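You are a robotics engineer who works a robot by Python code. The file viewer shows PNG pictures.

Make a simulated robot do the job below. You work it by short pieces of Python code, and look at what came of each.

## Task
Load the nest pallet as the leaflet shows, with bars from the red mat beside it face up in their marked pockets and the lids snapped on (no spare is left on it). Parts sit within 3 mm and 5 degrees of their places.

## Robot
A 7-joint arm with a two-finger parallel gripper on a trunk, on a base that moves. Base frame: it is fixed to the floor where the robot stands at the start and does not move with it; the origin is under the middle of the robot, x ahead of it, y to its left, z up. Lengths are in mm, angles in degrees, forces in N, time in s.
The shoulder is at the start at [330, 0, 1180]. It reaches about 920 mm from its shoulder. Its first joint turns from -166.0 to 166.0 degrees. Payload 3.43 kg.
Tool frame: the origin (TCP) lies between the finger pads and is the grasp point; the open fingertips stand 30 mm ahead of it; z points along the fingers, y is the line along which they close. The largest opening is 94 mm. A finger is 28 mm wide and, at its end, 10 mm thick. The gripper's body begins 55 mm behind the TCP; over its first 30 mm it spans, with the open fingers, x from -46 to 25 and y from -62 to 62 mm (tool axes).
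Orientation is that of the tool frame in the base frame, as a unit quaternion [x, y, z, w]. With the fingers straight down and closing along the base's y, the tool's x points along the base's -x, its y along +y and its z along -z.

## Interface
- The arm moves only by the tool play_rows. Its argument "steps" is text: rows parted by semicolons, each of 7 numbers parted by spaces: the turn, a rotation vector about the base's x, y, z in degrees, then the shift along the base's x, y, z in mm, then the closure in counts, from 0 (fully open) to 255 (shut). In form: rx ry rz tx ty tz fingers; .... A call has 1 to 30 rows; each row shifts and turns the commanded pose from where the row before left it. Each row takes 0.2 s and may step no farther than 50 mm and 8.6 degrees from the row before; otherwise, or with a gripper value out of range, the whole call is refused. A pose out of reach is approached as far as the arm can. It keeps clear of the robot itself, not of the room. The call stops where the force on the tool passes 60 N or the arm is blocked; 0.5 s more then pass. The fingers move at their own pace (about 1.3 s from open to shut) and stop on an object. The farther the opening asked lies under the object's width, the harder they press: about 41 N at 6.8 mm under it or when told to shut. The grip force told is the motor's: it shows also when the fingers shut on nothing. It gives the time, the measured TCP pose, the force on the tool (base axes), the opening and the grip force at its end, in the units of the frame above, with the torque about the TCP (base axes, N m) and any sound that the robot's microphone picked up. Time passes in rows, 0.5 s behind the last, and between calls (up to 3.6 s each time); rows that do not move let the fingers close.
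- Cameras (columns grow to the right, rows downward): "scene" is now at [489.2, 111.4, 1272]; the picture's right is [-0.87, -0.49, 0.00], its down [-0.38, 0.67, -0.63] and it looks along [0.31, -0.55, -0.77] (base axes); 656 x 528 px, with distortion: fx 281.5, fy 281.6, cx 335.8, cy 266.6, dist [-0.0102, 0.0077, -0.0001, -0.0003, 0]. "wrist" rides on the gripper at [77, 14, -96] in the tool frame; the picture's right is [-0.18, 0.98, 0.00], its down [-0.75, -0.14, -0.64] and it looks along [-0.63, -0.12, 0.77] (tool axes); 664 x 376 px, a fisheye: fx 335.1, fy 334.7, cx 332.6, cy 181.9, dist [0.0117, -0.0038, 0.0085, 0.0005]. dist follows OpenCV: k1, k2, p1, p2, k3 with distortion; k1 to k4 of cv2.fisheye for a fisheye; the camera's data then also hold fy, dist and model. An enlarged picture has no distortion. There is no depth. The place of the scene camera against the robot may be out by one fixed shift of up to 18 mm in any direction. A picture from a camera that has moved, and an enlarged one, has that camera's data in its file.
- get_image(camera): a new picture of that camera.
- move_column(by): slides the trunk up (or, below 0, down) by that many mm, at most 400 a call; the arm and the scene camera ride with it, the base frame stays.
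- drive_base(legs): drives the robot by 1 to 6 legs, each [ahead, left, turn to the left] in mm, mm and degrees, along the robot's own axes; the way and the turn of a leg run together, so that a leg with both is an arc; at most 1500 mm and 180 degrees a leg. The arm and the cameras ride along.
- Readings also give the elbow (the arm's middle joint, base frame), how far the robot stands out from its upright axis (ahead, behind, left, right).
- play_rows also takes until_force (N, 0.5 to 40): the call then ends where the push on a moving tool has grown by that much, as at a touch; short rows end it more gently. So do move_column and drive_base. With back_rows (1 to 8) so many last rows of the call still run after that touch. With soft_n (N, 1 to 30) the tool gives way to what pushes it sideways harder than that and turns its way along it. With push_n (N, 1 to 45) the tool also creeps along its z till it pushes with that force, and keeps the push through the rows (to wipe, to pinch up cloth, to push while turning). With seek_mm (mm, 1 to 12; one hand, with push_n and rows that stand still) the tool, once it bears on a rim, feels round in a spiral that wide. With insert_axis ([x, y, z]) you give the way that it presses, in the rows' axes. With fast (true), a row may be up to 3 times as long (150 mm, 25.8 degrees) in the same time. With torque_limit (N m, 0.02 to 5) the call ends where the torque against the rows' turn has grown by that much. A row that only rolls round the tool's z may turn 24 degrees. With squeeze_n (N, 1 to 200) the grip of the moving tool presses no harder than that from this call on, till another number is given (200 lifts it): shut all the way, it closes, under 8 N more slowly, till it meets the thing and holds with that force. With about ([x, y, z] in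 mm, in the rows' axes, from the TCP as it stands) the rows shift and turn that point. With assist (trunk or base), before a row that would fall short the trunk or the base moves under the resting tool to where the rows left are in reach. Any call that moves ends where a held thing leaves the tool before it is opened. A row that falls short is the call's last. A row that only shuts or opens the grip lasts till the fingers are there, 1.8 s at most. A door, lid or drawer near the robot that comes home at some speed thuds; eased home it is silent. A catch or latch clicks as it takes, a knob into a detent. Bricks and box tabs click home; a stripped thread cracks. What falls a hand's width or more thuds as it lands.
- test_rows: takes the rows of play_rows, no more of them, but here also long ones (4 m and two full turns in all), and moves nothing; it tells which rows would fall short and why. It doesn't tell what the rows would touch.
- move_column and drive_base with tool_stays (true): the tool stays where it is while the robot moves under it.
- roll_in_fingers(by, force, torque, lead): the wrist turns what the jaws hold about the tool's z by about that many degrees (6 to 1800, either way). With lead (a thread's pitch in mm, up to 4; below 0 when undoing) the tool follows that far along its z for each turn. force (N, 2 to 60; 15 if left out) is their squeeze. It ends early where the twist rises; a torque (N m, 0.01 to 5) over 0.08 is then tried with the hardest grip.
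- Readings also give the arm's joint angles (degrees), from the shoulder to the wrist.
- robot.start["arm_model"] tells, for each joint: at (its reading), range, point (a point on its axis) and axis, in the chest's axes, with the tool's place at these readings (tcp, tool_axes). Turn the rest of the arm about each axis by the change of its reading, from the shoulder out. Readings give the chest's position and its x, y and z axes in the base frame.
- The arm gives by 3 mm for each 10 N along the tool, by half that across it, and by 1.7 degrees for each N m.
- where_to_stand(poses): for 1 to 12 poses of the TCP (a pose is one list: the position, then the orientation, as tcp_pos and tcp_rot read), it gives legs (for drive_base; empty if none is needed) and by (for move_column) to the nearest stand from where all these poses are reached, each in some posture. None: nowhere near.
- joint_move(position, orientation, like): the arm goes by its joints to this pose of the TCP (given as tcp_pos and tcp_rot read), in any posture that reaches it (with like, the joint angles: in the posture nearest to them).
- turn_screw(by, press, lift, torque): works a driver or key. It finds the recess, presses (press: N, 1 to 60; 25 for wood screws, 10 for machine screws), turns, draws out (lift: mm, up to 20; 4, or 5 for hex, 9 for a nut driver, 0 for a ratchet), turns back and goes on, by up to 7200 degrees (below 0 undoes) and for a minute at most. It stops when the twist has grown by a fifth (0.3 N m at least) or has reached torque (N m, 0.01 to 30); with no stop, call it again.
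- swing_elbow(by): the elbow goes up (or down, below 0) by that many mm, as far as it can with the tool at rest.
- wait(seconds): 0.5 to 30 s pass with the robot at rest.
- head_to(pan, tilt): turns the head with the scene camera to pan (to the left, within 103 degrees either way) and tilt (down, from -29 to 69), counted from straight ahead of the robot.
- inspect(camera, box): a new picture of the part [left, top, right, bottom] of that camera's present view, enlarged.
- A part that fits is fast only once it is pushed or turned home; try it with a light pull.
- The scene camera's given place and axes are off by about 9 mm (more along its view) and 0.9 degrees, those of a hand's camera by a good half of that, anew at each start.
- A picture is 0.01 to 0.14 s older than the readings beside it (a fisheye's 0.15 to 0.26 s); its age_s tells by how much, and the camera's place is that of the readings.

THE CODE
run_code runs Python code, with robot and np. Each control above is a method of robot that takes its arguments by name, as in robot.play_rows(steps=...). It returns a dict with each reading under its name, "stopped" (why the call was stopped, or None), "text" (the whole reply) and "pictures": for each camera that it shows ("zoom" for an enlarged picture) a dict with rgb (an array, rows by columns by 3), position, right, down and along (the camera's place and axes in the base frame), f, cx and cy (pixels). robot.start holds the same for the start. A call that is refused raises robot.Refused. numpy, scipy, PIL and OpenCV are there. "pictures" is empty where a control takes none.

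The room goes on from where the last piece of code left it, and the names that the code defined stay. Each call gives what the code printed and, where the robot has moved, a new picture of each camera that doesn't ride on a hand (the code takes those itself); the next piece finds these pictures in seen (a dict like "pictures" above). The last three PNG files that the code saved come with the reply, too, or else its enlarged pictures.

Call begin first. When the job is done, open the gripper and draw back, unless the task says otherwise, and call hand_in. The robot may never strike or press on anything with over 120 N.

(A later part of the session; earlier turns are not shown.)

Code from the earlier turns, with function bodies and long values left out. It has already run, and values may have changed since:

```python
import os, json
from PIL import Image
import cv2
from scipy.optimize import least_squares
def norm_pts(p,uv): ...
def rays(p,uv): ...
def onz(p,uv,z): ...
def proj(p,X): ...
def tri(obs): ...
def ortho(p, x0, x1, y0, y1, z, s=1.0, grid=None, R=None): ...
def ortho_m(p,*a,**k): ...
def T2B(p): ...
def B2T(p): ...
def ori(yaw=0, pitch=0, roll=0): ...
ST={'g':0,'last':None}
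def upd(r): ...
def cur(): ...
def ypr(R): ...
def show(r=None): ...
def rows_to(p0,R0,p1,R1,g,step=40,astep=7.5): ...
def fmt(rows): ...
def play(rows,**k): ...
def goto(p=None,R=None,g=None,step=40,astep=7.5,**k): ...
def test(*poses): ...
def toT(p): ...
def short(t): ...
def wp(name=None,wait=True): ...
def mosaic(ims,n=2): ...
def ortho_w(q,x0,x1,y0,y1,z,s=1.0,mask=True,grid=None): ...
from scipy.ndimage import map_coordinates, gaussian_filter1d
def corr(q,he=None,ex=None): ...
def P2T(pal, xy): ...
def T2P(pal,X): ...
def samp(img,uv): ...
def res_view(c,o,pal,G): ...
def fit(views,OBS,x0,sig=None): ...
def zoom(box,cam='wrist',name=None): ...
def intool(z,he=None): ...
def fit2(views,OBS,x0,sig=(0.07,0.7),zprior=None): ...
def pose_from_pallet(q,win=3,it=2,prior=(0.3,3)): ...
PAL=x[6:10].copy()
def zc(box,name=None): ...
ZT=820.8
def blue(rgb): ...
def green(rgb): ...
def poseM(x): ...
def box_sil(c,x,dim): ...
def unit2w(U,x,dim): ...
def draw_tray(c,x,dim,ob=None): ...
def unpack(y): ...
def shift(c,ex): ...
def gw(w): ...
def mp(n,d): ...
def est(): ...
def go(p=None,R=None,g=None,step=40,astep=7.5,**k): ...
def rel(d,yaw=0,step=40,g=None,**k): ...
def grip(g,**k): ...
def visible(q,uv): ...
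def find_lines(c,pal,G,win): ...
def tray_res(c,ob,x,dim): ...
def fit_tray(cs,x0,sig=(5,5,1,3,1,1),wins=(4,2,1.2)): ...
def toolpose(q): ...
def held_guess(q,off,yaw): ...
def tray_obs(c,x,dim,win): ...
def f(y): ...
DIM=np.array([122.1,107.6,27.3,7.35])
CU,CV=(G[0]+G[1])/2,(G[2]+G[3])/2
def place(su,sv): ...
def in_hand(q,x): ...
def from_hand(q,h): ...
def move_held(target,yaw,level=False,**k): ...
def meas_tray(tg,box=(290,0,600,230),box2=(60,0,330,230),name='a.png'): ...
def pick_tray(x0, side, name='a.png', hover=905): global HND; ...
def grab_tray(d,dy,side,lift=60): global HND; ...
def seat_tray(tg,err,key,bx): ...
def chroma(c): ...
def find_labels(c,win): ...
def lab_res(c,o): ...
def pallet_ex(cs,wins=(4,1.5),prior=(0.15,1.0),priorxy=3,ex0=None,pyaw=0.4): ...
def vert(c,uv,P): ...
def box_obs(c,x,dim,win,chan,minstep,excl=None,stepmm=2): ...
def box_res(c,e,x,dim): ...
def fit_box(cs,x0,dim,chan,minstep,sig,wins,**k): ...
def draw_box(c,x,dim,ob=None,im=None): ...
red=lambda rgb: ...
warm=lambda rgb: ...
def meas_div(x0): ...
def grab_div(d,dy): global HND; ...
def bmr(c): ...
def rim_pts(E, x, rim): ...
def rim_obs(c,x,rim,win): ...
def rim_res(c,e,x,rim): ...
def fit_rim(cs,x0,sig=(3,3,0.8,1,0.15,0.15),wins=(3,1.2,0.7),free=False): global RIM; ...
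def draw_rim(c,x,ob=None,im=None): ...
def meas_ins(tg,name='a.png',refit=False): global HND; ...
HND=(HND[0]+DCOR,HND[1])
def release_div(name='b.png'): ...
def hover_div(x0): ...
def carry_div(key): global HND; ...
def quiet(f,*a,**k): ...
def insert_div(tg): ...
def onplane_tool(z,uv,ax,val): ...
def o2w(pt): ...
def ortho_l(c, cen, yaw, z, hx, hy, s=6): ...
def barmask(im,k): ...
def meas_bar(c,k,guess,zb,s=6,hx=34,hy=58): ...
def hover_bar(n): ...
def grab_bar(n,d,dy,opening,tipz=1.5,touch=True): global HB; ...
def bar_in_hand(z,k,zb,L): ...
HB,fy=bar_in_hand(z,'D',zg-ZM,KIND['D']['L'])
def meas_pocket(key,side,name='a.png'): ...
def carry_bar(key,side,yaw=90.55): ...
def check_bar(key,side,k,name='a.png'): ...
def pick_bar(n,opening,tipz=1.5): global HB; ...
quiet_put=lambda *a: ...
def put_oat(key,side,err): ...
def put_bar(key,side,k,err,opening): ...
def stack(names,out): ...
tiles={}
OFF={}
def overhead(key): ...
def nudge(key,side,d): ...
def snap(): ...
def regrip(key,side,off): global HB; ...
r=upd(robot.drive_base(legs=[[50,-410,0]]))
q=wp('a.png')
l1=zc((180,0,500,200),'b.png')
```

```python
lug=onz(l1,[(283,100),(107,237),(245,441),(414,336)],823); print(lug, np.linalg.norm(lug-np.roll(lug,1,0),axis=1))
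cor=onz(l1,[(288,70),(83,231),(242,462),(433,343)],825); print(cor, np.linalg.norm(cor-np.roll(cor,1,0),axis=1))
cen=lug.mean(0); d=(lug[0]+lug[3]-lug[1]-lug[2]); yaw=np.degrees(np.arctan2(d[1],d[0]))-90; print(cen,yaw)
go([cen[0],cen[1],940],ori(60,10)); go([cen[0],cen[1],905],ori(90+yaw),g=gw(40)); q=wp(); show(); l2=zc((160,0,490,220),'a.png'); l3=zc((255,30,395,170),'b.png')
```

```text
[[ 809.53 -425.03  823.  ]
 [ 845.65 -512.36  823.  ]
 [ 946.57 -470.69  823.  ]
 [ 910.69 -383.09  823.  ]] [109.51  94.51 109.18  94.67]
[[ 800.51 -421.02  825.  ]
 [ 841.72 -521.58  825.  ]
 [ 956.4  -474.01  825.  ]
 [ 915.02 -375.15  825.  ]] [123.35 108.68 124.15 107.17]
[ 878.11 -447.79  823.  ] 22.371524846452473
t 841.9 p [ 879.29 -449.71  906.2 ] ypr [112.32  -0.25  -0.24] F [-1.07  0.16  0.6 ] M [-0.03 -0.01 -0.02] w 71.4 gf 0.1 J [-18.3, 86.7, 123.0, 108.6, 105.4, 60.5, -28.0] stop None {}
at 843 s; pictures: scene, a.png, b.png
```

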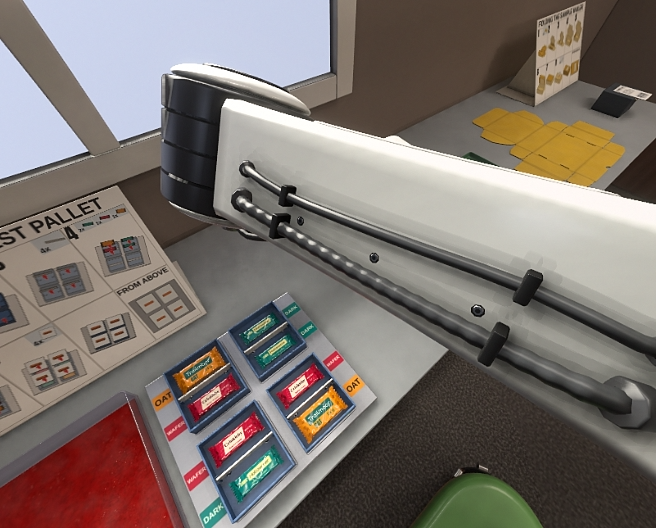

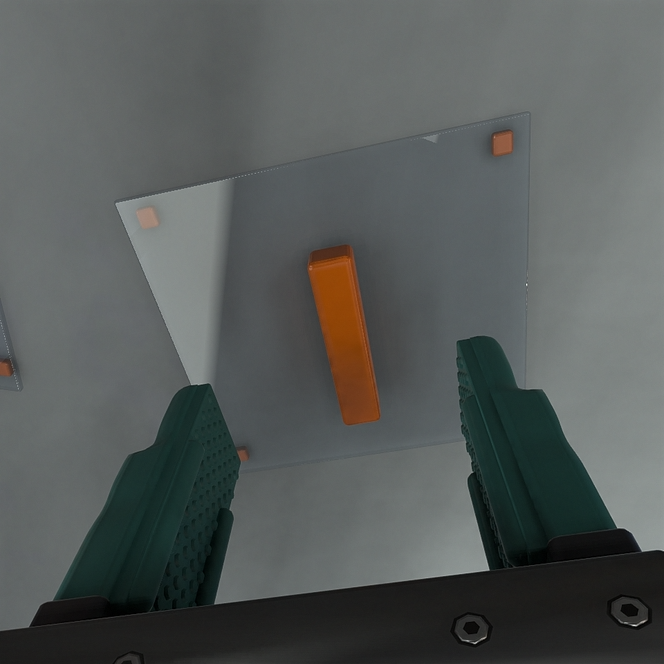

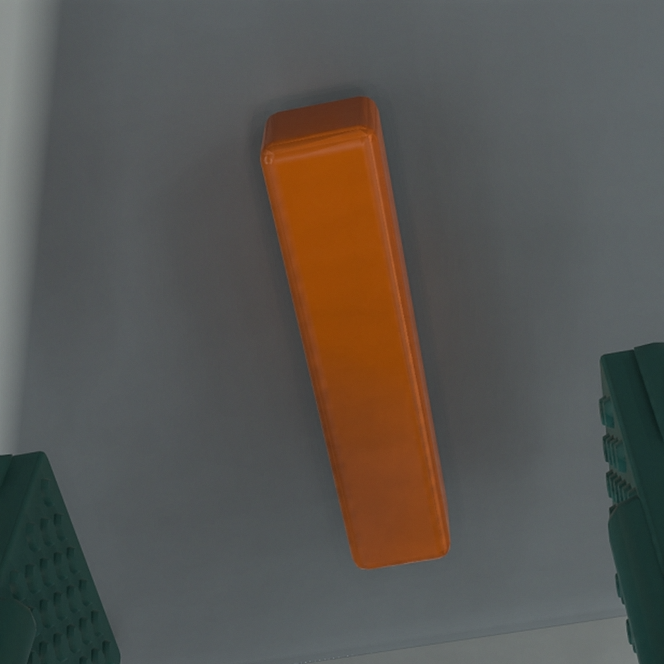

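```python
H=[]
for a,b in [((212,338),(262,160)),((194,312),(374,135)),((325,261),(357,570)),((306,232),(451,555))]:
    X,e=tri([(l1,a),(l3,b)]); H.append(X); print('handle',X,np.round(e,2))
H=np.array(H); print(np.linalg.norm(H[0]-H[1]),np.linalg.norm(H[0]-H[2]),H.mean(0))
print('handle bottom',vert(l3,(372,97),H[1]))
for a,b in [((107,237),(502,143)),((245,441),(148,217))]: print('lug',tri([(l1,a),(l2,b)]))
for a,b in [((83,231),(530,112)),((242,462),(115,202))]: print('plate',tri([(l1,a),(l2,b)]))
uv=proj(corr(q),onz(l2,[(502,143)],823))[0]; zl=zc((uv[0]-22,uv[1]-22,uv[0]+22,uv[1]+22),'a.png') if uv[1]>22 else zc((uv[0]-22,0,uv[0]+22,44),'a.png')
```

```text
handle [ 894.   -471.97  838.6 ] [1.48 1.48]
handle [ 881.98 -477.36  838.62] [1.55 1.55]
handle [ 871.72 -417.78  837.68] [1.5 1.5]
handle [ 859.55 -423.72  838.84] [1.51 1.51]
13.170600273290722 58.59494233717119 [ 876.81 -447.71  838.43]
handle bottom [ 880.69 -477.64  825.42]
lug (array([ 845.06, -512.14,  824.21]), [0.7846787688910665, 0.7846787688910368])
lug (array([ 945.58, -470.56,  822.75]), [1.021823996577699, 1.0218239965776168])
plate (array([ 841.28, -520.88,  827.46]), [0.8758459261303728, 0.8758459261303141])
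plate (array([ 954.96, -473.67,  825.2 ]), [1.3599129000694872, 1.3599129000696235])
at 844 s; pictures: a.png
```

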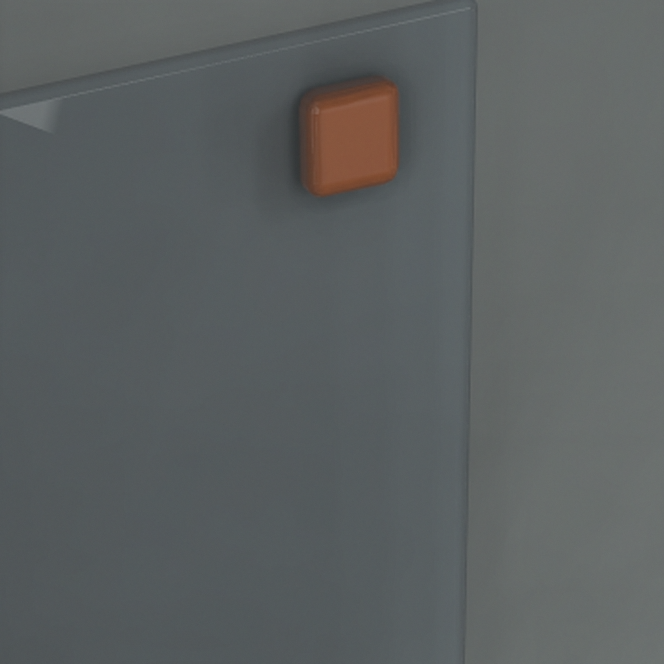

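```python
LUG=np.array([[a*54.65,b*47.3,1.6] for a in (1,-1) for b in (-1,1)])
def lug_obs(c,x,win=7):
    R,t=poseM(x); out=[]
    f=cv2.GaussianBlur(c['rgb'].astype(np.float32),(0,0),0.7); o=(f[...,0]-f[...,2])
    for i,L in enumerate(LUG):
        P=R@L+t; a=np.arange(16)*np.pi/8; ring=proj(c,P+(win+3)*np.stack([np.cos(a),np.sin(a),0*a],1)@R.T)
        if not visible(c,ring).all(): continue
        m=np.zeros(o.shape,np.uint8); cv2.fillPoly(m,[np.round(ring).astype(np.int32)],1); m=m>0
        if ((green(f)-2*blue(f)>0.2)&m).mean()>0 and ((green(f)-2*blue(f)>0.2)&m).sum()>0.03*m.sum(): continue
        bg=np.median(o[m]); pk=np.percentile(o[m],98)
        if pk-bg<15: continue
        b=m&(o>(bg+pk)/2); yy,xx=np.nonzero(b); ar=b.sum()/m.sum()*np.pi*(win+3)**2
        if 18<ar<55: out.append((i,xx.mean(),yy.mean(),c['f']/np.linalg.norm(P-c['position']),ar))
    return np.array(out).reshape(-1,5)
def fit_lid(cs,x0,sig,wins=(8,3)):
    x=np.array(x0,float); x0=x.copy()
    for win in wins:
        obs=[lug_obs(c,x,win) for c in cs]
        def f(x):
            R,t=poseM(x); return np.concatenate([((proj(c,LUG[o[:,0].astype(int)]@R.T+t)-o[:,1:3])/o[:,3:4]/0.12).ravel() for c,o in zip(cs,obs) if len(o)]+[(x-x0)/sig])
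        s=least_squares(f,x); x=s.x
    print('lid',x,'lugs',[o[:,0].astype(int).tolist() for o in obs],'res',s.fun[:-6]*.12)
    return x,obs
def draw_lid(c,x,im=None):
    im=c['rgb'].copy() if im is None else im; R,t=poseM(x); sq=np.array([[1,1,0],[1,-1,0],[-1,-1,0],[-1,1,0]])
    for Q in [L+sq*2.5+[0,0,-1.6] for L in LUG]+[sq*[61.2,53.8,0]+[0,0,5],sq*[6.5,29.4,0]+[0,0,18]]:
        cv2.polylines(im,[np.round(proj(c,Q@R.T+t)*8).astype(np.int32)],True,(0,255,0),1,cv2.LINE_AA,3)
    return im
def hover_lid(x0,R=None):
    go([x0[0],x0[1],905],ori(90+x0[3]) if R is None else R); grip(0,squeeze_n=40); q=wp(); z=zc((160,0,490,220)); show()
    x,obs=fit_lid([z],x0,(6,6,1,4,0.2,0.2)); Image.fromarray(draw_lid(z,x)).save('c.png')
    p,R=toolpose(q); return x,np.r_[x[:2]-p[:2],857.8-est()[0][2]],(90+x[3]-ypr(R)[0]+180)%360-180
def grab_lid(d,dy):
    global HND
    grip(gw(26)); rel([d[0],d[1],d[2]+16],dy,step=10); r=rel([0,0,-16],step=4,until_force=4); show()
    assert not r['stopped']
    grip(255,squeeze_n=40); zg=est()[0][2]; show()
    rel([0,0,8],step=4); rel([0,0,50],step=18)
    q=wp(); z=zc((130,0,520,200)); r=upd(robot.wait(seconds=1.5)); show(); print('mean F',r['mean force'])
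    x0=held_guess(q,[0,0,zg-ZT],-90)
    x,obs=fit_lid([z],x0,(3,3,1.5,1,0.3,0.3),wins=(5,3)); HND=in_hand(q,x); print('in hand',HND[0],HND[1].as_euler('ZYX',degrees=True),'guess z',zg-ZT)
    Image.fromarray(draw_lid(z,x)).save('b.png')
x,d,dy=hover_lid(np.array([877.5,-447.8,ZT,22.4,0,0])); print(d,dy); assert abs(d[:2]).max()<6
grab_lid(d,dy)
```

```text
t 846.0 p [ 878.99 -447.2   903.8 ] ypr [112.48   0.09   0.24] F [-0.09  0.18  0.1 ] M [0.02 0.03 0.02] w 94.1 gf 0.1 J [-18.9, 86.5, 123.1, 108.7, 105.2, 60.1, -27.4] stop None {}
lid [ 876.23 -447.54  821.49   22.42   -0.08    0.07] lugs [[0, 1, 2, 3]] res [-0.06 -0.05  0.09 -0.02 -0.02  0.05  0.    0.01]
[ -0.95  -1.23 -46.64] 0.03290456032016209
t 850.4 p [ 876.68 -448.63  859.3 ] ypr [112.48   0.01   0.49] F [ 0.04 -0.09  0.7 ] M [-0.02 -0.01 -0.01] w 26.0 gf 0.0 J [-17.2, 81.7, 126.0, 103.6, 108.7, 57.7, -26.9] stop None {}
t 851.2 p [ 876.16 -447.77  858.8 ] ypr [112.48   0.01   0.49] F [-0.08  0.4  -0.7 ] M [ 0.01 -0.   -0.03] w 13.0 gf 40.8 J [-17.2, 81.6, 126.1, 103.4, 108.8, 57.7, -26.9] stop None {}
t 855.0 p [ 876.46 -448.18  915.8 ] ypr [112.48   0.01   0.49] F [-0.27  0.09 -1.1 ] M [-0.02  0.   -0.01] w 13.0 gf 40.8 J [-19.1, 87.4, 122.0, 109.8, 104.3, 60.9, -27.6] stop None {}
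mean F [-0.08, 0.16, -0.82]
lid [ 876.43 -446.3   879.35   22.47    0.29    0.11] lugs [[0, 2, 3]] res [-0.03 -0.05 -0.03  0.08  0.07 -0.04]
in hand [-0.47 -0.22 38.  ] [ -90.1     0.05 -179.95] guess z 38.17045950550562
at 855 s; pictures: scene, c.png, b.png
```

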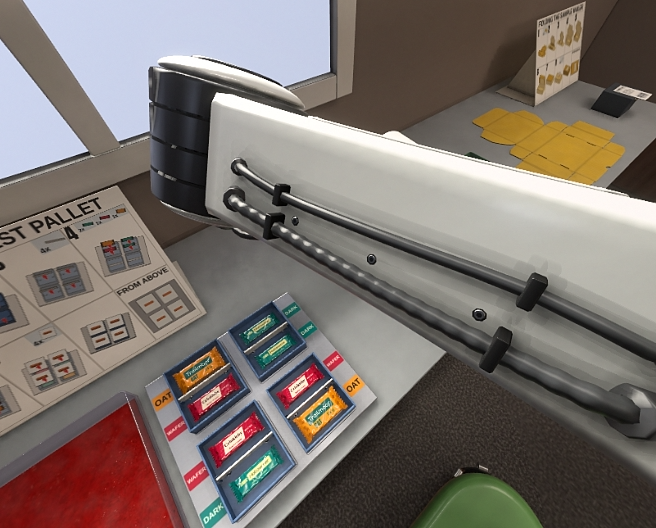

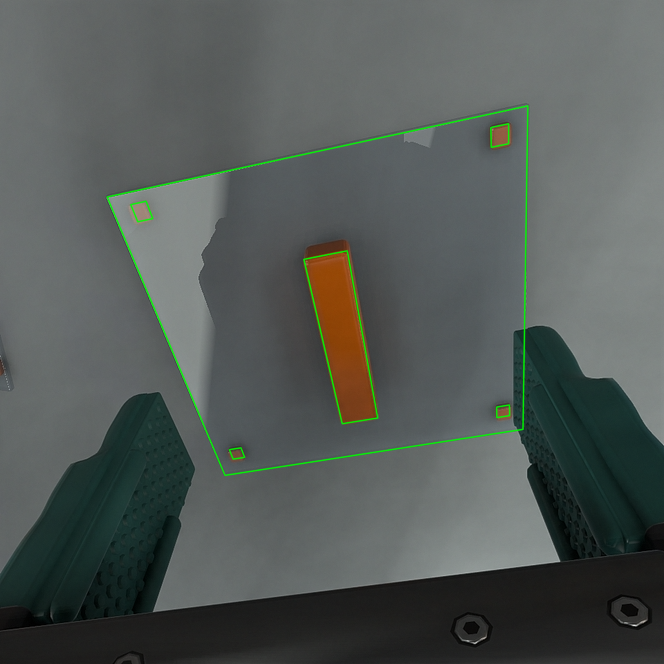

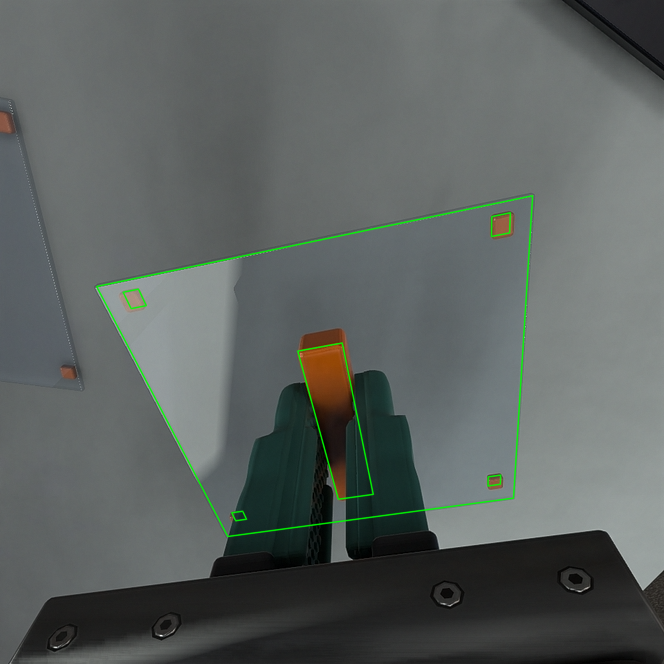

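```python
def meas_lid(key,name='a.png',detail=False):
    tg=place(*key); q=wp(); z=zc((130,0,520,200)); z2=zc((160,0,500,230))
    x,obs=quiet(fit_rim,[z2],np.r_[tg[:2],tg[2]+1,PAL[3],0,0]); e=obs[0]
    xl=from_hand(q,HND)
    err=np.r_[x[:2]-xl[:2],xl[2]-x[2]-DIM[2],(x[3]-xl[3]+90)%180-90]
    print('  err du dv, lugs above rim, dyaw',err,'tilt',xl[4:],'rim',x[:4],[int(((e[:,0]==a)&(e[:,1]==b)).sum()) for a in (0,1) for b in (-1,1)])
    ims=[draw_lid(z2,xl,draw_rim(z2,x))]
    if detail:
        R,t=poseM(xl); c=corr(q); sub=[]
        for i in (0,2,1,3):
            uv=proj(c,R@(LUG[i]*[1.04,1.04,1])+t)[0]; uv[1]=max(uv[1],1)
            h=28; b=(uv[0]-h,max(0,uv[1]-h),uv[0]+h,max(0,uv[1]-h)+2*min(h,max(uv[1],6)))
            sub.append(cv2.resize(zoom(b)['rgb'],(332,332),interpolation=cv2.INTER_AREA))
        ims.append(mosaic(sub))
    Image.fromarray(np.concatenate(ims,1)).save(name); return err
def carry_lid(key):
    tg=place(*key); t=test(([820,-280,920],ori(95)),([tg[0],tg[1],920],ori(90.5)),([tg[0],tg[1],890],ori(90.5))); assert t.startswith('every'),t
    go([820,-280,920],ori(95)); move_held([tg[0],tg[1],882],PAL[3]); move_held([tg[0],tg[1],867],PAL[3],step=6); show()
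key=(-1,-1); carry_lid(key); err=meas_lid(key,detail=True)
```

```text
t 858.3 p [ 793.33 -237.91  919.  ] ypr [93.8   0.03 -0.25] F [-0.28 -0.8  -0.4 ] M [ 0.01  0.02 -0.02] w 13.0 gf 40.7 J [-40.5, 104.1, 146.7, 133.0, 125.5, 40.6, -15.7] stop None {}
  err du dv, lugs above rim, dyaw [-68.94 107.45  22.08  -3.25] tilt [-0.31 -0.21] rim [ 722.61 -130.41  833.89    0.79] [0, 0, 19, 0]
at 859 s; pictures: scene, a.png
```

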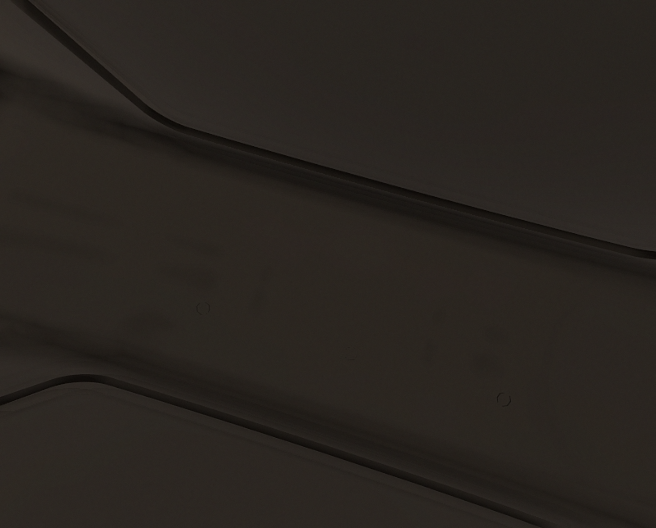

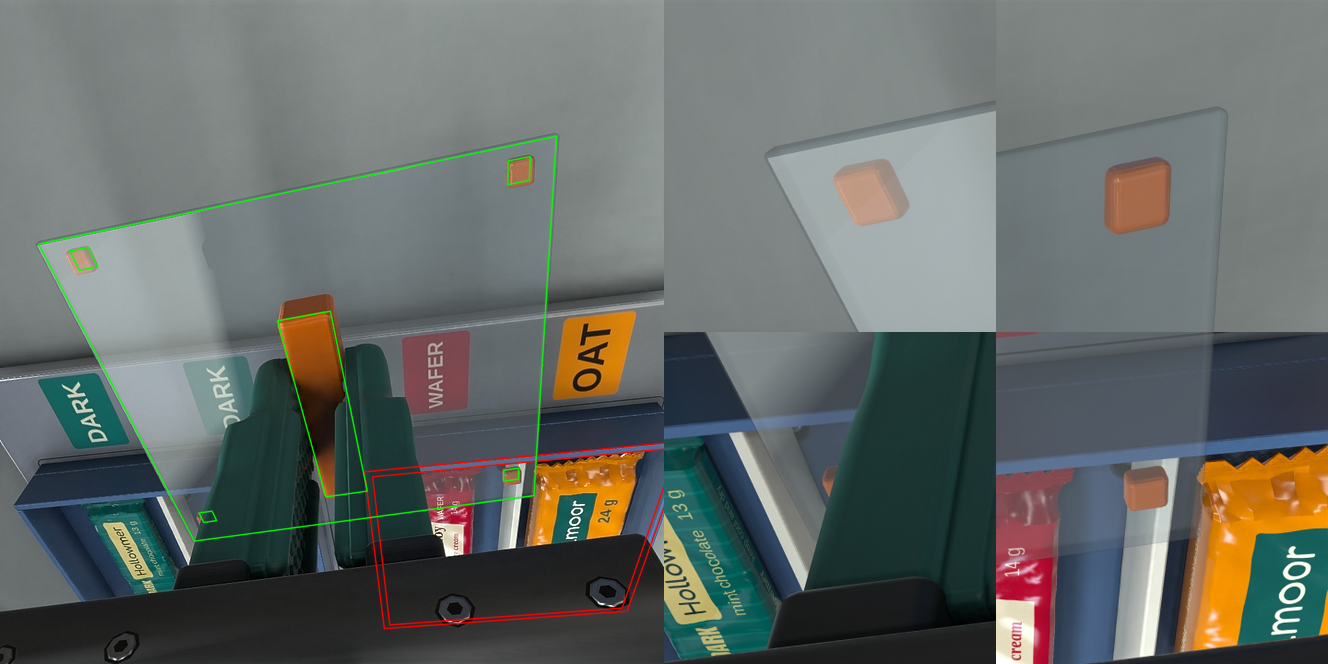

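```python
print(B2T(ST['last']['elbow']))
r=upd(robot.swing_elbow(by=-130)); print(r['text']); show(); print(B2T(r['elbow']))
```

```text
[ 738.85  -24.78 1388.  ]
time_s: 859.3
tcp_pos: [614.5, -555.2, 919.0]
tcp_rot: [-0.562, 0.827, -0.002, 0.001]
wrist_force: [0.3, 0.1, -0.2]
wrist_torque: [0.0, 0.02, 0.01]
gripper_width: 13.0
grasp_force: 41.4
joint angles: [-40.5, 104.1, 146.7, 133.0, 125.5, 40.6, -15.7]
elbow: [657.3, -339.2, 1385.8]
out of reach, approached as far as the arm can: row 1
trunk travel left (down, up): [-523.0, 87.0]
robot x, y, heading: [-1.9, -269.3, -25.7]
stands out: [728.0, 450.0, 333.0, 346.0]
chest position: [295.0, -413.5, 1328.7]
chest axes: [[0.902, -0.4318, -0.0002], [0.4318, 0.902, -0.0001], [0.0002, 0.0, 1.0]]
head pan, tilt: [-40.0, 55.1]
t 859.3 p [ 793.24 -237.95  919.  ] ypr [93.8   0.03 -0.25] F [ 0.23  0.22 -0.2 ] M [-0.01  0.02  0.01] w 13.0 gf 41.4 J [-40.5, 104.1, 146.7, 133.0, 125.5, 40.6, -15.7] stop None {}
[ 739.26  -24.47 1385.8 ]
at 859 s; pictures: scene
```

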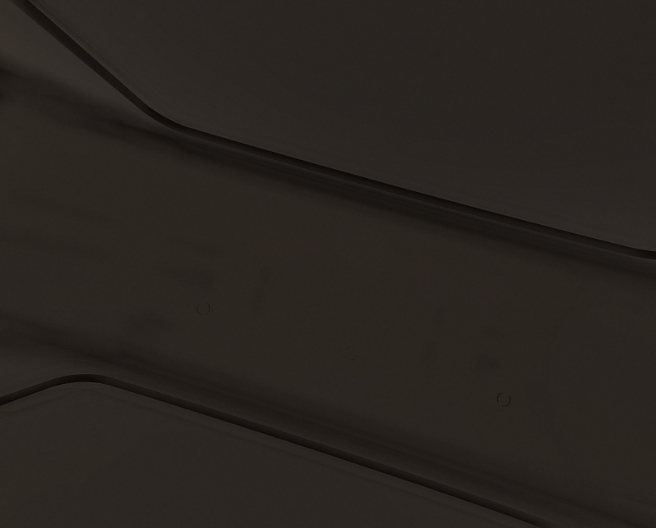

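```python
_play=play
def play(rows,**k):
    for i in range(0,len(rows),30):
        r=upd(robot.play_rows(steps=fmt(rows[i:i+30]),**k))
        odd=[l for l in r['text'].split('\n') if any(w in l for w in ('out of reach','short','sound','heard','click','thud','crack','blocked','left the'))]
        if odd: print('NOTE:',odd)
        if any('out of reach' in l for l in odd): raise RuntimeError('fell short')
        if r['stopped']: print('STOPPED:',r['stopped'][:70]); break
    return r
print(test(([880,-450,935],ori(95))))
go([880,-450,935],ori(95)); show(); print(B2T(ST['last']['elbow']))
r=upd(robot.swing_elbow(by=-130)); show(); print(B2T(r['elbow']),[l for l in r['text'].split('\n') if 'reach' in l])
```

```text
every row is in reach
t 861.0 p [ 881.89 -449.81  935.  ] ypr [95.04 -0.13  0.19] F [0.63 0.3  0.8 ] M [-0.02 -0.01  0.01] w 13.0 gf 41.0 J [-18.7, 89.8, 121.4, 110.4, 102.0, 60.9, -10.0] stop None {}
[ 809.13 -160.89 1308.1 ]
t 862.2 p [ 882.24 -449.86  934.7 ] ypr [95.04 -0.13  0.19] F [-0.14 -0.18 -0.5 ] M [-0.02  0.    0.03] w 13.0 gf 41.0 J [-26.3, 68.1, 103.5, 109.4, 115.0, 85.6, -1.9] stop None {}
[ 767.12 -128.14 1179.6 ] []
at 862 s; pictures: scene
```

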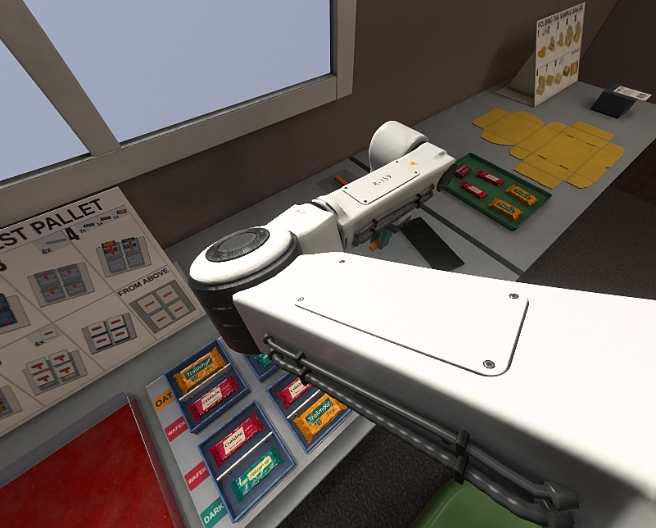

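```python
key=(-1,-1); carry_lid(key); print(B2T(ST['last']['elbow'])); err=meas_lid(key,detail=True)
```

```text
t 866.1 p [ 723.94 -131.16  904.6 ] ypr [90.24 -0.04 -0.16] F [ 0.27 -0.09 -0.2 ] M [ 0.01  0.   -0.02] w 13.0 gf 40.9 J [-83.7, 80.2, 132.3, 138.7, 130.1, 71.9, 24.1] stop None {}
[ 513.97  110.77 1235.2 ]
  err du dv, lugs above rim, dyaw [-0.87  0.2   5.68  0.31] tilt [-0.2   0.02] rim [ 722.23 -129.37  833.87    0.73] [0, 18, 45, 0]
at 867 s; pictures: scene, a.png
```

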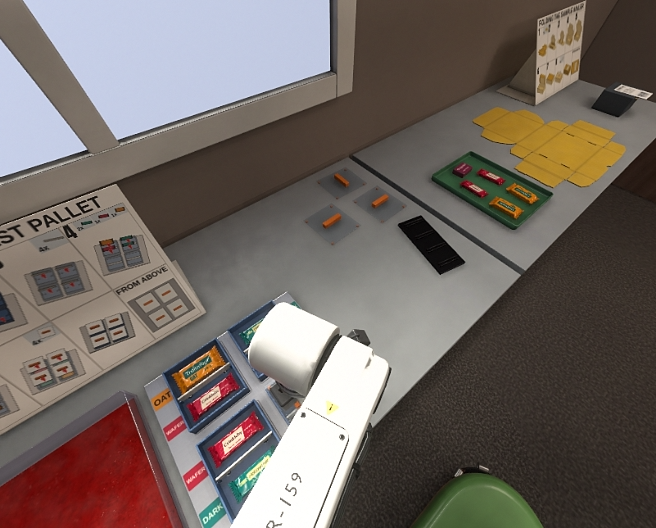

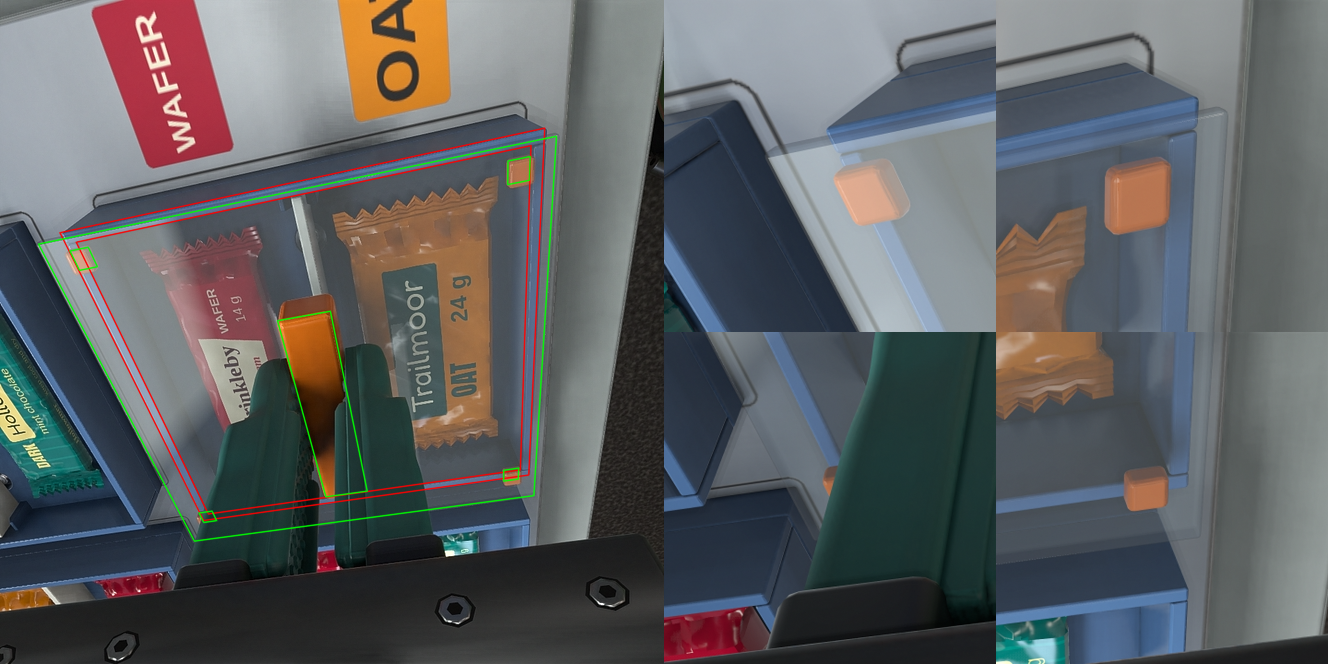

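```python
TH_G,TH_B=0.004,0.045
def rim_obs(c,x,rim,win):
    B=bmr(c); R,t=poseM(x); o=(c['position']-t)@R; out=[]
    f=c['rgb'].astype(float); org=((f[...,0]-f[...,2])>12).astype(float)
    for ax in (0,1):
        for sg_ in (-1,1):
            for inner in (0,1):
                if inner and sg_*o[ax]>rim[ax]/2-15: continue
                for tt in np.arange(-rim[1-ax]/2+5,rim[1-ax]/2-4.9,2.5):
                    if ax==1 and abs(tt)<7 and inner: continue
                    E=np.array([[ax,sg_,inner,tt],[ax,sg_,inner,tt+1],[ax,sg_,inner+(0.3 if not inner else -0.3),tt]]); P=rim_pts(E,x,rim); uv=proj(c,P)
                    d=uv[1]-uv[0]; d/=np.linalg.norm(d); n=np.array([-d[1],d[0]])
                    if n@(uv[0]-uv[2])<0: n=-n
                    pxmm=abs(n@(uv[0]-uv[2]))/(0.3*rim[2]); w=max(win*pxmm,3); ts=np.arange(-w,w+.01,0.25); pts=uv[0]+ts[:,None]*n
                    if not visible(c,pts).all() or samp(c['gn'],pts).max()>0.5 or samp(org,pts).max()>0.5: continue
                    pr=np.mean([samp(B,pts+k*d) for k in (-2,-1,0,1,2)],0); g=-gaussian_filter1d(pr,3,order=1,mode='nearest')
                    pk=[i for i in range(3,len(g)-3) if g[i]>=g[i-1] and g[i]>g[i+1] and g[i]>TH_G and samp(c['isb'],pts[[max(i-8,0)]])[0]>TH_B]
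                    if not pk: continue
                    i=max(pk,key=lambda i:g[i])
                    out.append((*E[0],*pts[i],*n,pxmm))
    return np.array(out).reshape(-1,9)
err=meas_lid(key)
q=wp(); z2=zc((160,0,500,230)); x,obs=fit_rim([z2],np.r_[place(*key)[:2],833.9,PAL[3],0,0]); Image.fromarray(draw_rim(z2,x,obs[0])).save('a.png')
```

```text
err du dv, lugs above rim, dyaw [-1.18  0.02  5.24  0.3 ] tilt [-0.2   0.03] rim [ 721.97 -129.4   834.42    0.71] [78, 30, 45, 26]
rim [ 721.94 -129.4   834.34    0.73   -0.05   -0.01]  n [78, 29, 45, 26] res 0.07
at 868 s; pictures: scene, a.png
```

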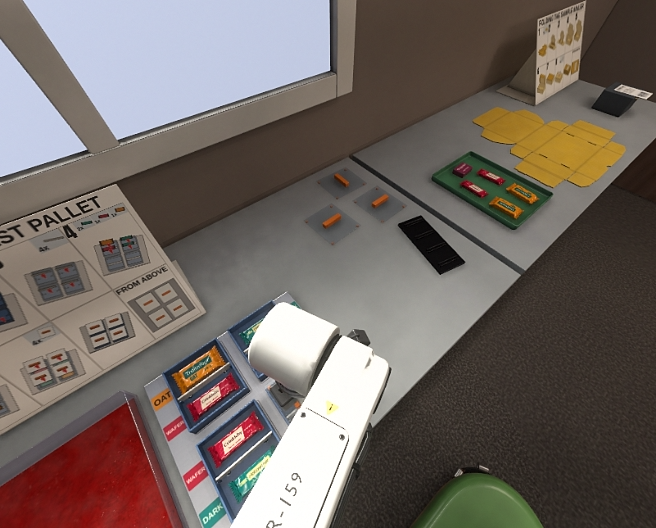

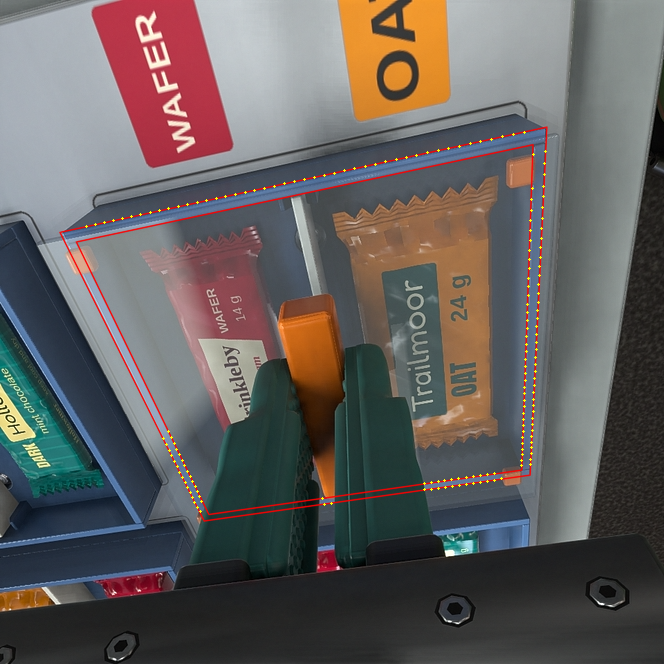

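```python
def set_lid(key):
    err=meas_lid(key)
    for k in range(5):
        if abs(err[:2]).max()<0.45 and err[2]<3 and abs(err[3])<0.35: break
        rel([err[0]*.8,err[1]*.8,2-err[2]],err[3]*.7,step=2); err=meas_lid(key)
    r=rel([0,0,-err[2]-7],step=1,until_force=4); show(); err=meas_lid(key,detail=True); return err
err=set_lid(key)
```

```text
err du dv, lugs above rim, dyaw [-1.18  0.03  5.2   0.31] tilt [-0.2   0.03] rim [ 721.96 -129.39  834.36    0.72] [78, 29, 45, 26]
  err du dv, lugs above rim, dyaw [-0.79  0.73  1.17  0.3 ] tilt [-0.12 -0.03] rim [ 722.96 -128.86  834.38    0.61] [77, 35, 45, 25]
  err du dv, lugs above rim, dyaw [-0.26 -0.16  2.15 -0.18] tilt [-0.07  0.02] rim [ 722.53 -129.5   835.16    0.5 ] [75, 34, 45, 27]
NOTE: ['heard: snap']
STOPPED: stopped in row 8: the force on the tool changed by as much as was aske
t 872.6 p [ 722.77 -128.94  895.1 ] ypr [90.75 -0.06  0.1 ] F [-0.39  0.59  0.4 ] M [-0.02  0.05 -0.01] w 13.0 gf 41.2 J [-83.7, 79.3, 133.3, 137.6, 131.0, 71.5, 24.0] stop stopped in row 8: the force on the tool changed by as much as was asked; the commanded pose now lies on the row's line, as far along as the tool got {'heard': 'snap'}
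  err du dv, lugs above rim, dyaw [-0.12 -0.84 -3.91 -0.03] tilt [-0.01  0.13] rim [ 722.34 -129.81  835.16    0.76] [79, 31, 45, 29]
at 873 s; pictures: scene, a.png
```

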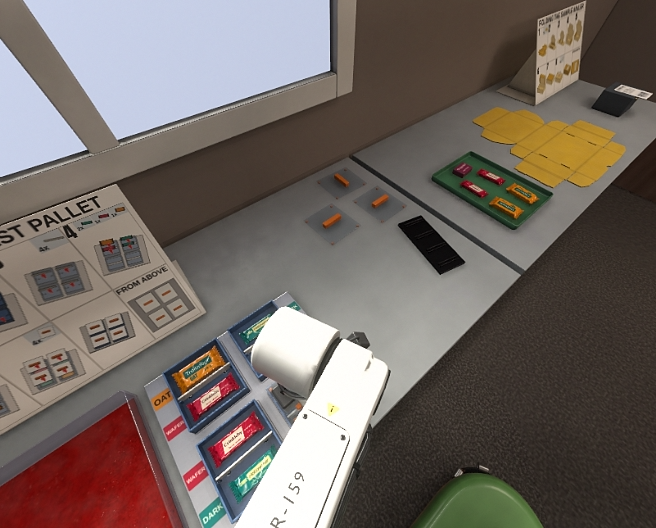

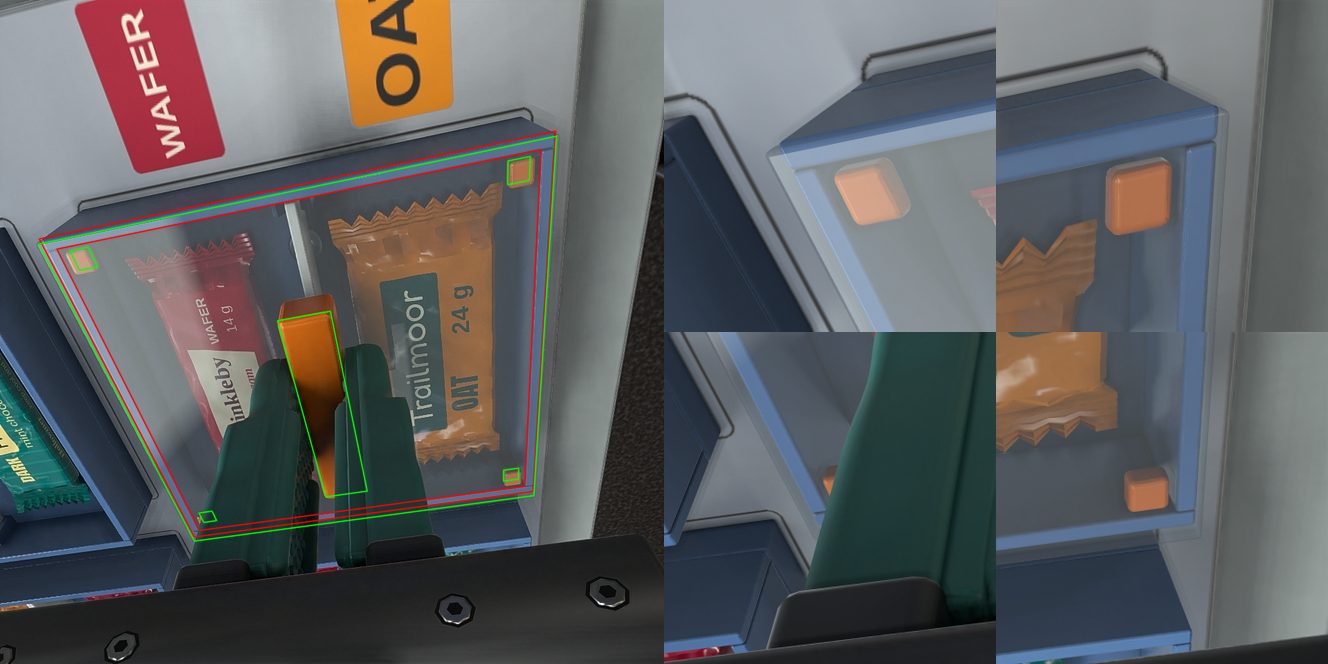

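```python
def press_test(key):
    r=rel([0,0,-6],step=0.8,until_force=14); show(); print('  after press'); e=meas_lid(key)
    r=upd(robot.wait(seconds=1)); print('  mean',r['mean force'])
    rel([0,0,2.6],step=0.9); r=upd(robot.wait(seconds=1.5)); print('  pull mean F',r['mean force']); show(); e=meas_lid(key)
    fz=r['mean force'][2]
    r=rel([0,0,-6],step=0.8,until_force=5); show(); e=meas_lid(key); return fz
fz=press_test(key)
```

```text
STOPPED: stopped in row 8: the force on the tool changed by as much as was aske
t 875.4 p [ 722.91 -130.87  893.6 ] ypr [90.75  0.    0.  ] F [-0.07  1.07  1.8 ] M [ 0.03  0.07 -0.03] w 13.0 gf 41.5 J [-83.6, 79.3, 133.4, 137.7, 131.2, 71.5, 23.8] stop stopped in row 8: the force on the tool changed by as much as was asked; the commanded pose now lies on the row's line, as far along as the tool got {}
  after press
  err du dv, lugs above rim, dyaw [-0.11 -0.87 -3.93 -0.02] tilt [-0.07  0.13] rim [ 722.22 -129.91  835.09    0.83] [79, 32, 45, 29]
  mean [2.21, 0.9, 1.12]
  pull mean F [-0.14, 2.58, -3.37]
t 879.3 p [ 723.59 -130.66  898.4 ] ypr [90.75 -0.22  0.13] F [-1.26  1.95 -3.7 ] M [0.14 0.11 0.01] w 13.0 gf 40.7 J [-83.4, 79.5, 133.2, 138.0, 131.0, 71.9, 23.5] stop None {}
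  err du dv, lugs above rim, dyaw [-0.21 -0.68 -3.78 -0.07] tilt [0.06 0.26] rim [ 722.44 -129.84  836.39    0.71] [80, 30, 45, 29]
STOPPED: stopped in row 5: the force on the tool changed by as much as was aske
t 881.2 p [ 723.86 -130.3   895.1 ] ypr [90.75 -0.25 -0.03] F [-0.85  2.03  0.3 ] M [-0.05  0.05 -0.01] w 13.0 gf 41.4 J [-83.5, 79.3, 133.4, 137.8, 131.3, 71.7, 23.6] stop stopped in row 5: the force on the tool changed by as much as was asked; the commanded pose now lies on the row's line, as far along as the tool got {}
  err du dv, lugs above rim, dyaw [-0.14 -0.7  -3.87 -0.04] tilt [-0.07  0.4 ] rim [ 723.38 -130.25  833.91    0.73] [79, 31, 45, 29]
at 882 s; pictures: scene, a.png
```

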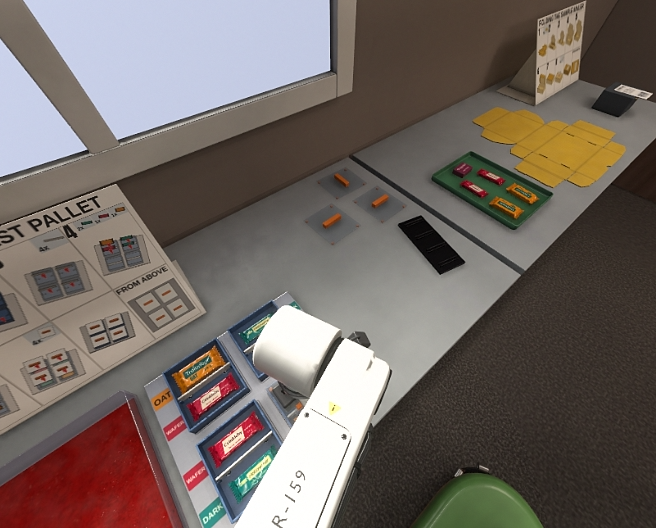

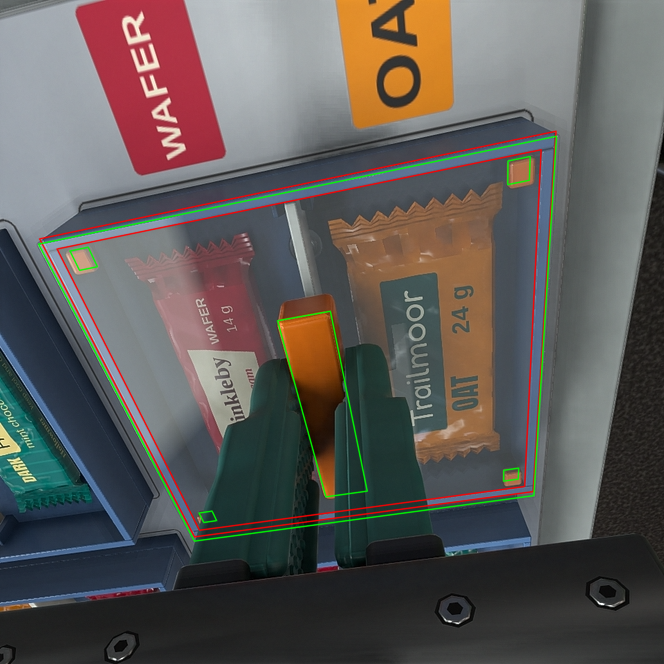

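```python
def release_lid():
    grip(gw(30)); rel([0,0,30],step=10); show()
release_lid()
P=onz(l1,[(215,557),(390,525)],822.4); d=P[1]-P[0]; yw=np.degrees(np.arctan2(d[1],d[0]))-90
L2=np.r_[P.mean(0)[:2]+54.65*np.array([np.cos(np.radians(yw)),np.sin(np.radians(yw))]),ZT,yw,0,0]; print(L2,np.linalg.norm(d))
t=test(([850,-300,925],ori(92)),([L2[0],L2[1],925],ori(90+yw)),([L2[0],L2[1],857],ori(90+yw))); print(t); assert t.startswith('every')
go([850,-300,925],ori(92)); go([L2[0],L2[1],925],ori(90+yw))
x,d,dy=hover_lid(L2); print(d,dy); assert abs(d[:2]).max()<6
grab_lid(d,dy); stack(['c.png','b.png'],'b.png'); im=np.array(Image.open('b.png')); Image.fromarray(np.concatenate([im[:664],im[664:]],1)).save('b.png')
```

```text
t 884.2 p [ 723.58 -130.88  926.1 ] ypr [90.65 -0.17 -0.38] F [-0.22  0.   -0.3 ] M [ 0.01 -0.   -0.01] w 29.9 gf 0.1 J [-84.0, 82.5, 130.2, 141.5, 128.0, 72.7, 22.9] stop None {}
[1058.78 -450.39  820.8     2.76    0.      0.  ] 94.78735881070222
every row is in reach
t 890.1 p [1057.49 -450.11  903.8 ] ypr [92.97  0.    0.  ] F [0.54 0.03 0.6 ] M [-0.    0.01  0.  ] w 94.0 gf 0.1 J [-6.4, 72.3, 97.7, 59.6, 101.9, 74.8, 30.9] stop None {}
lid [1055.59 -449.31  820.94    3.19    0.04   -0.01] lugs [[0, 1, 2, 3]] res [-0.01 -0.02  0.05  0.03  0.01 -0.01 -0.05  0.01]
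[ -0.41  -0.28 -46.47] 0.19901962924069494
t 894.0 p [1056.77 -450.23  858.7 ] ypr [92.97  0.    0.  ] F [-0.77 -0.48 -1.2 ] M [0.03 0.   0.03] w 25.6 gf 0.1 J [-2.6, 68.7, 98.6, 51.0, 102.0, 70.4, 34.7] stop None {}
t 895.0 p [1056.95 -450.37  858.3 ] ypr [93.48 -0.16  0.03] F [ 0.49 -0.32 -0.6 ] M [0.01 0.04 0.04] w 12.8 gf 41.1 J [-2.5, 68.6, 98.6, 50.8, 102.0, 70.3, 34.3] stop None {}
t 898.8 p [1056.34 -451.66  916.7 ] ypr [93.48 -0.16  0.03] F [ 0.    0.22 -0.5 ] M [-0.01  0.03  0.  ] w 12.8 gf 40.7 J [-7.2, 73.4, 97.8, 61.5, 101.4, 75.6, 29.3] stop None {}
mean F [-0.04, 0.03, -0.73]
lid [1057.31 -450.44  878.57    3.73    0.01   -0.02] lugs [[0, 2, 3]] res [ 0.02  0.01 -0.   -0.02 -0.02  0.02]
in hand [ 0.66  0.11 37.57] [-90.22   0.04 179.9 ] guess z 37.680120409598885
at 899 s; pictures: scene, b.png
```

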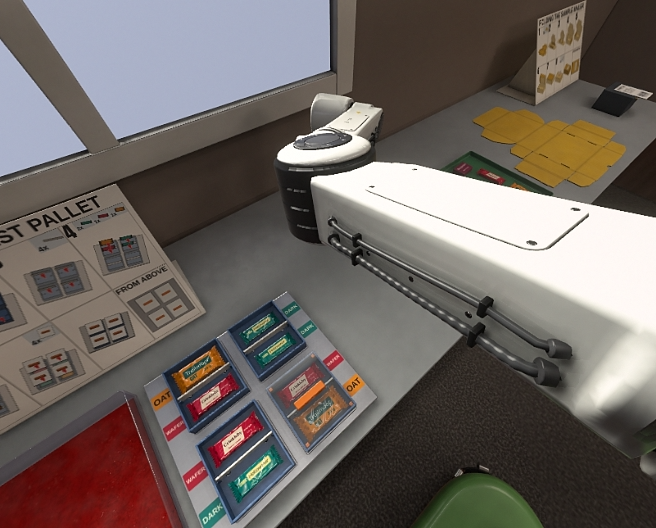

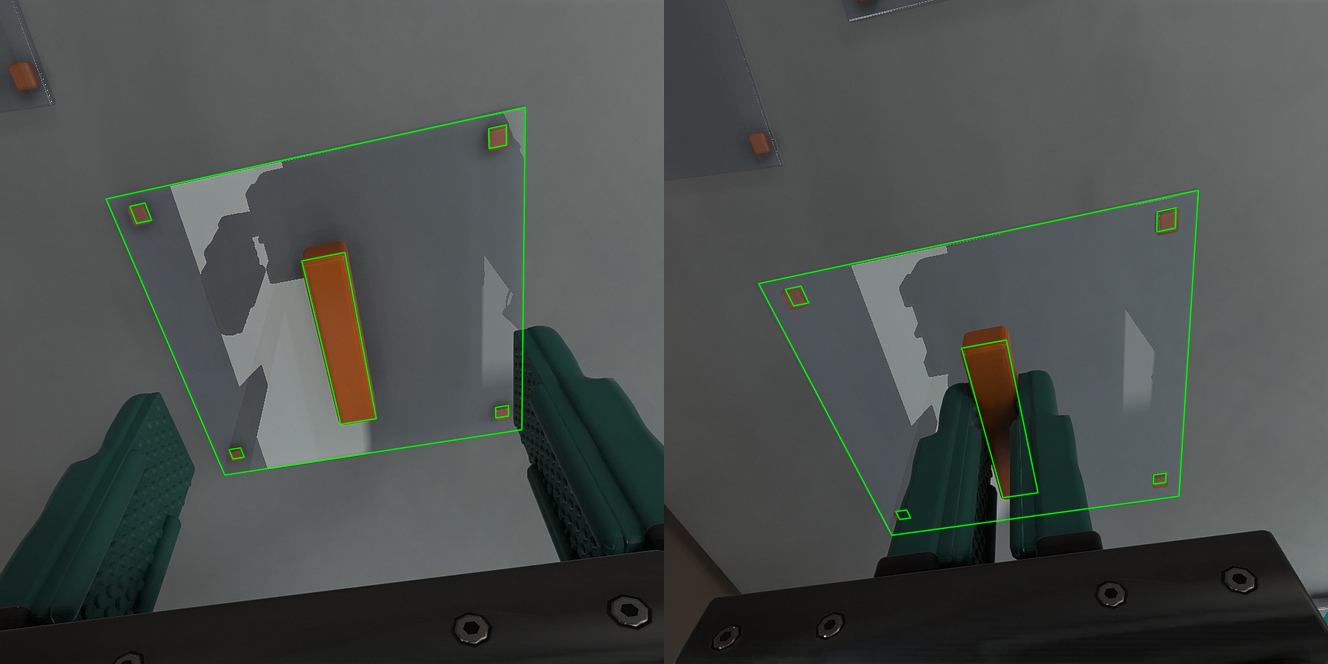

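```python
def carry_lid(key):
    tg=place(*key); t=test(([860,-280,935],ori(93)),([tg[0],tg[1],935],ori(90.5)),([tg[0],tg[1],890],ori(90.5))); assert t.startswith('every'),t
    go([860,-280,935],ori(93)); move_held([tg[0],tg[1],896],PAL[3]); move_held([tg[0],tg[1],867],PAL[3],step=8); show()
def set_lid(key):
    def m(**k):
        e=meas_lid(key,**k); e[1]+=0.4; return e
    err=m()
    for k in range(6):
        if abs(err[:2]).max()<0.45 and err[2]<3 and abs(err[3])<0.35: break
        rel([err[0]*.8,err[1]*.8,2-err[2]],err[3]*.7,step=2); err=m()
    r=rel([0,0,-err[2]-7],step=1,until_force=4); show(); err=m(detail=True); return err
key=(-1,1); carry_lid(key); err=set_lid(key)
```

```text
t 904.4 p [720.14   1.1  905.  ] ypr [90.4   0.04  0.16] F [-0.04  0.31 -0.5 ] M [ 0.01  0.   -0.01] w 12.8 gf 40.6 J [-95.0, 85.1, 128.4, 128.2, 119.7, 64.4, 47.7] stop None {}
  err du dv, lugs above rim, dyaw [0.18 1.69 5.44 0.02] tilt [ 0.11 -0.24] rim [719.51   1.25 835.22   0.66] [76, 45, 45, 21]
  err du dv, lugs above rim, dyaw [ 0.26 -0.08  2.25  0.01] tilt [ 0.14 -0.21] rim [719.84   3.02 834.43   0.66] [76, 48, 45, 23]
NOTE: ['heard: snap']
STOPPED: stopped in row 9: the force on the tool changed by as much as was aske
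t 908.4 p [720.86   3.55 895.2 ] ypr [90.49 -0.06  0.1 ] F [-0.45  0.01  1.4 ] M [-0.   -0.04 -0.02] w 12.8 gf 41.0 J [-94.9, 84.2, 129.3, 127.0, 121.0, 63.8, 47.8] stop stopped in row 9: the force on the tool changed by as much as was asked; the commanded pose now lies on the row's line, as far along as the tool got {'heard': 'snap'}
  err du dv, lugs above rim, dyaw [ 0.21 -0.71 -3.9  -0.1 ] tilt [-0.06 -0.1 ] rim [720.15   2.38 835.78   0.54] [79, 45, 45, 23]
at 909 s; pictures: scene, a.png
```

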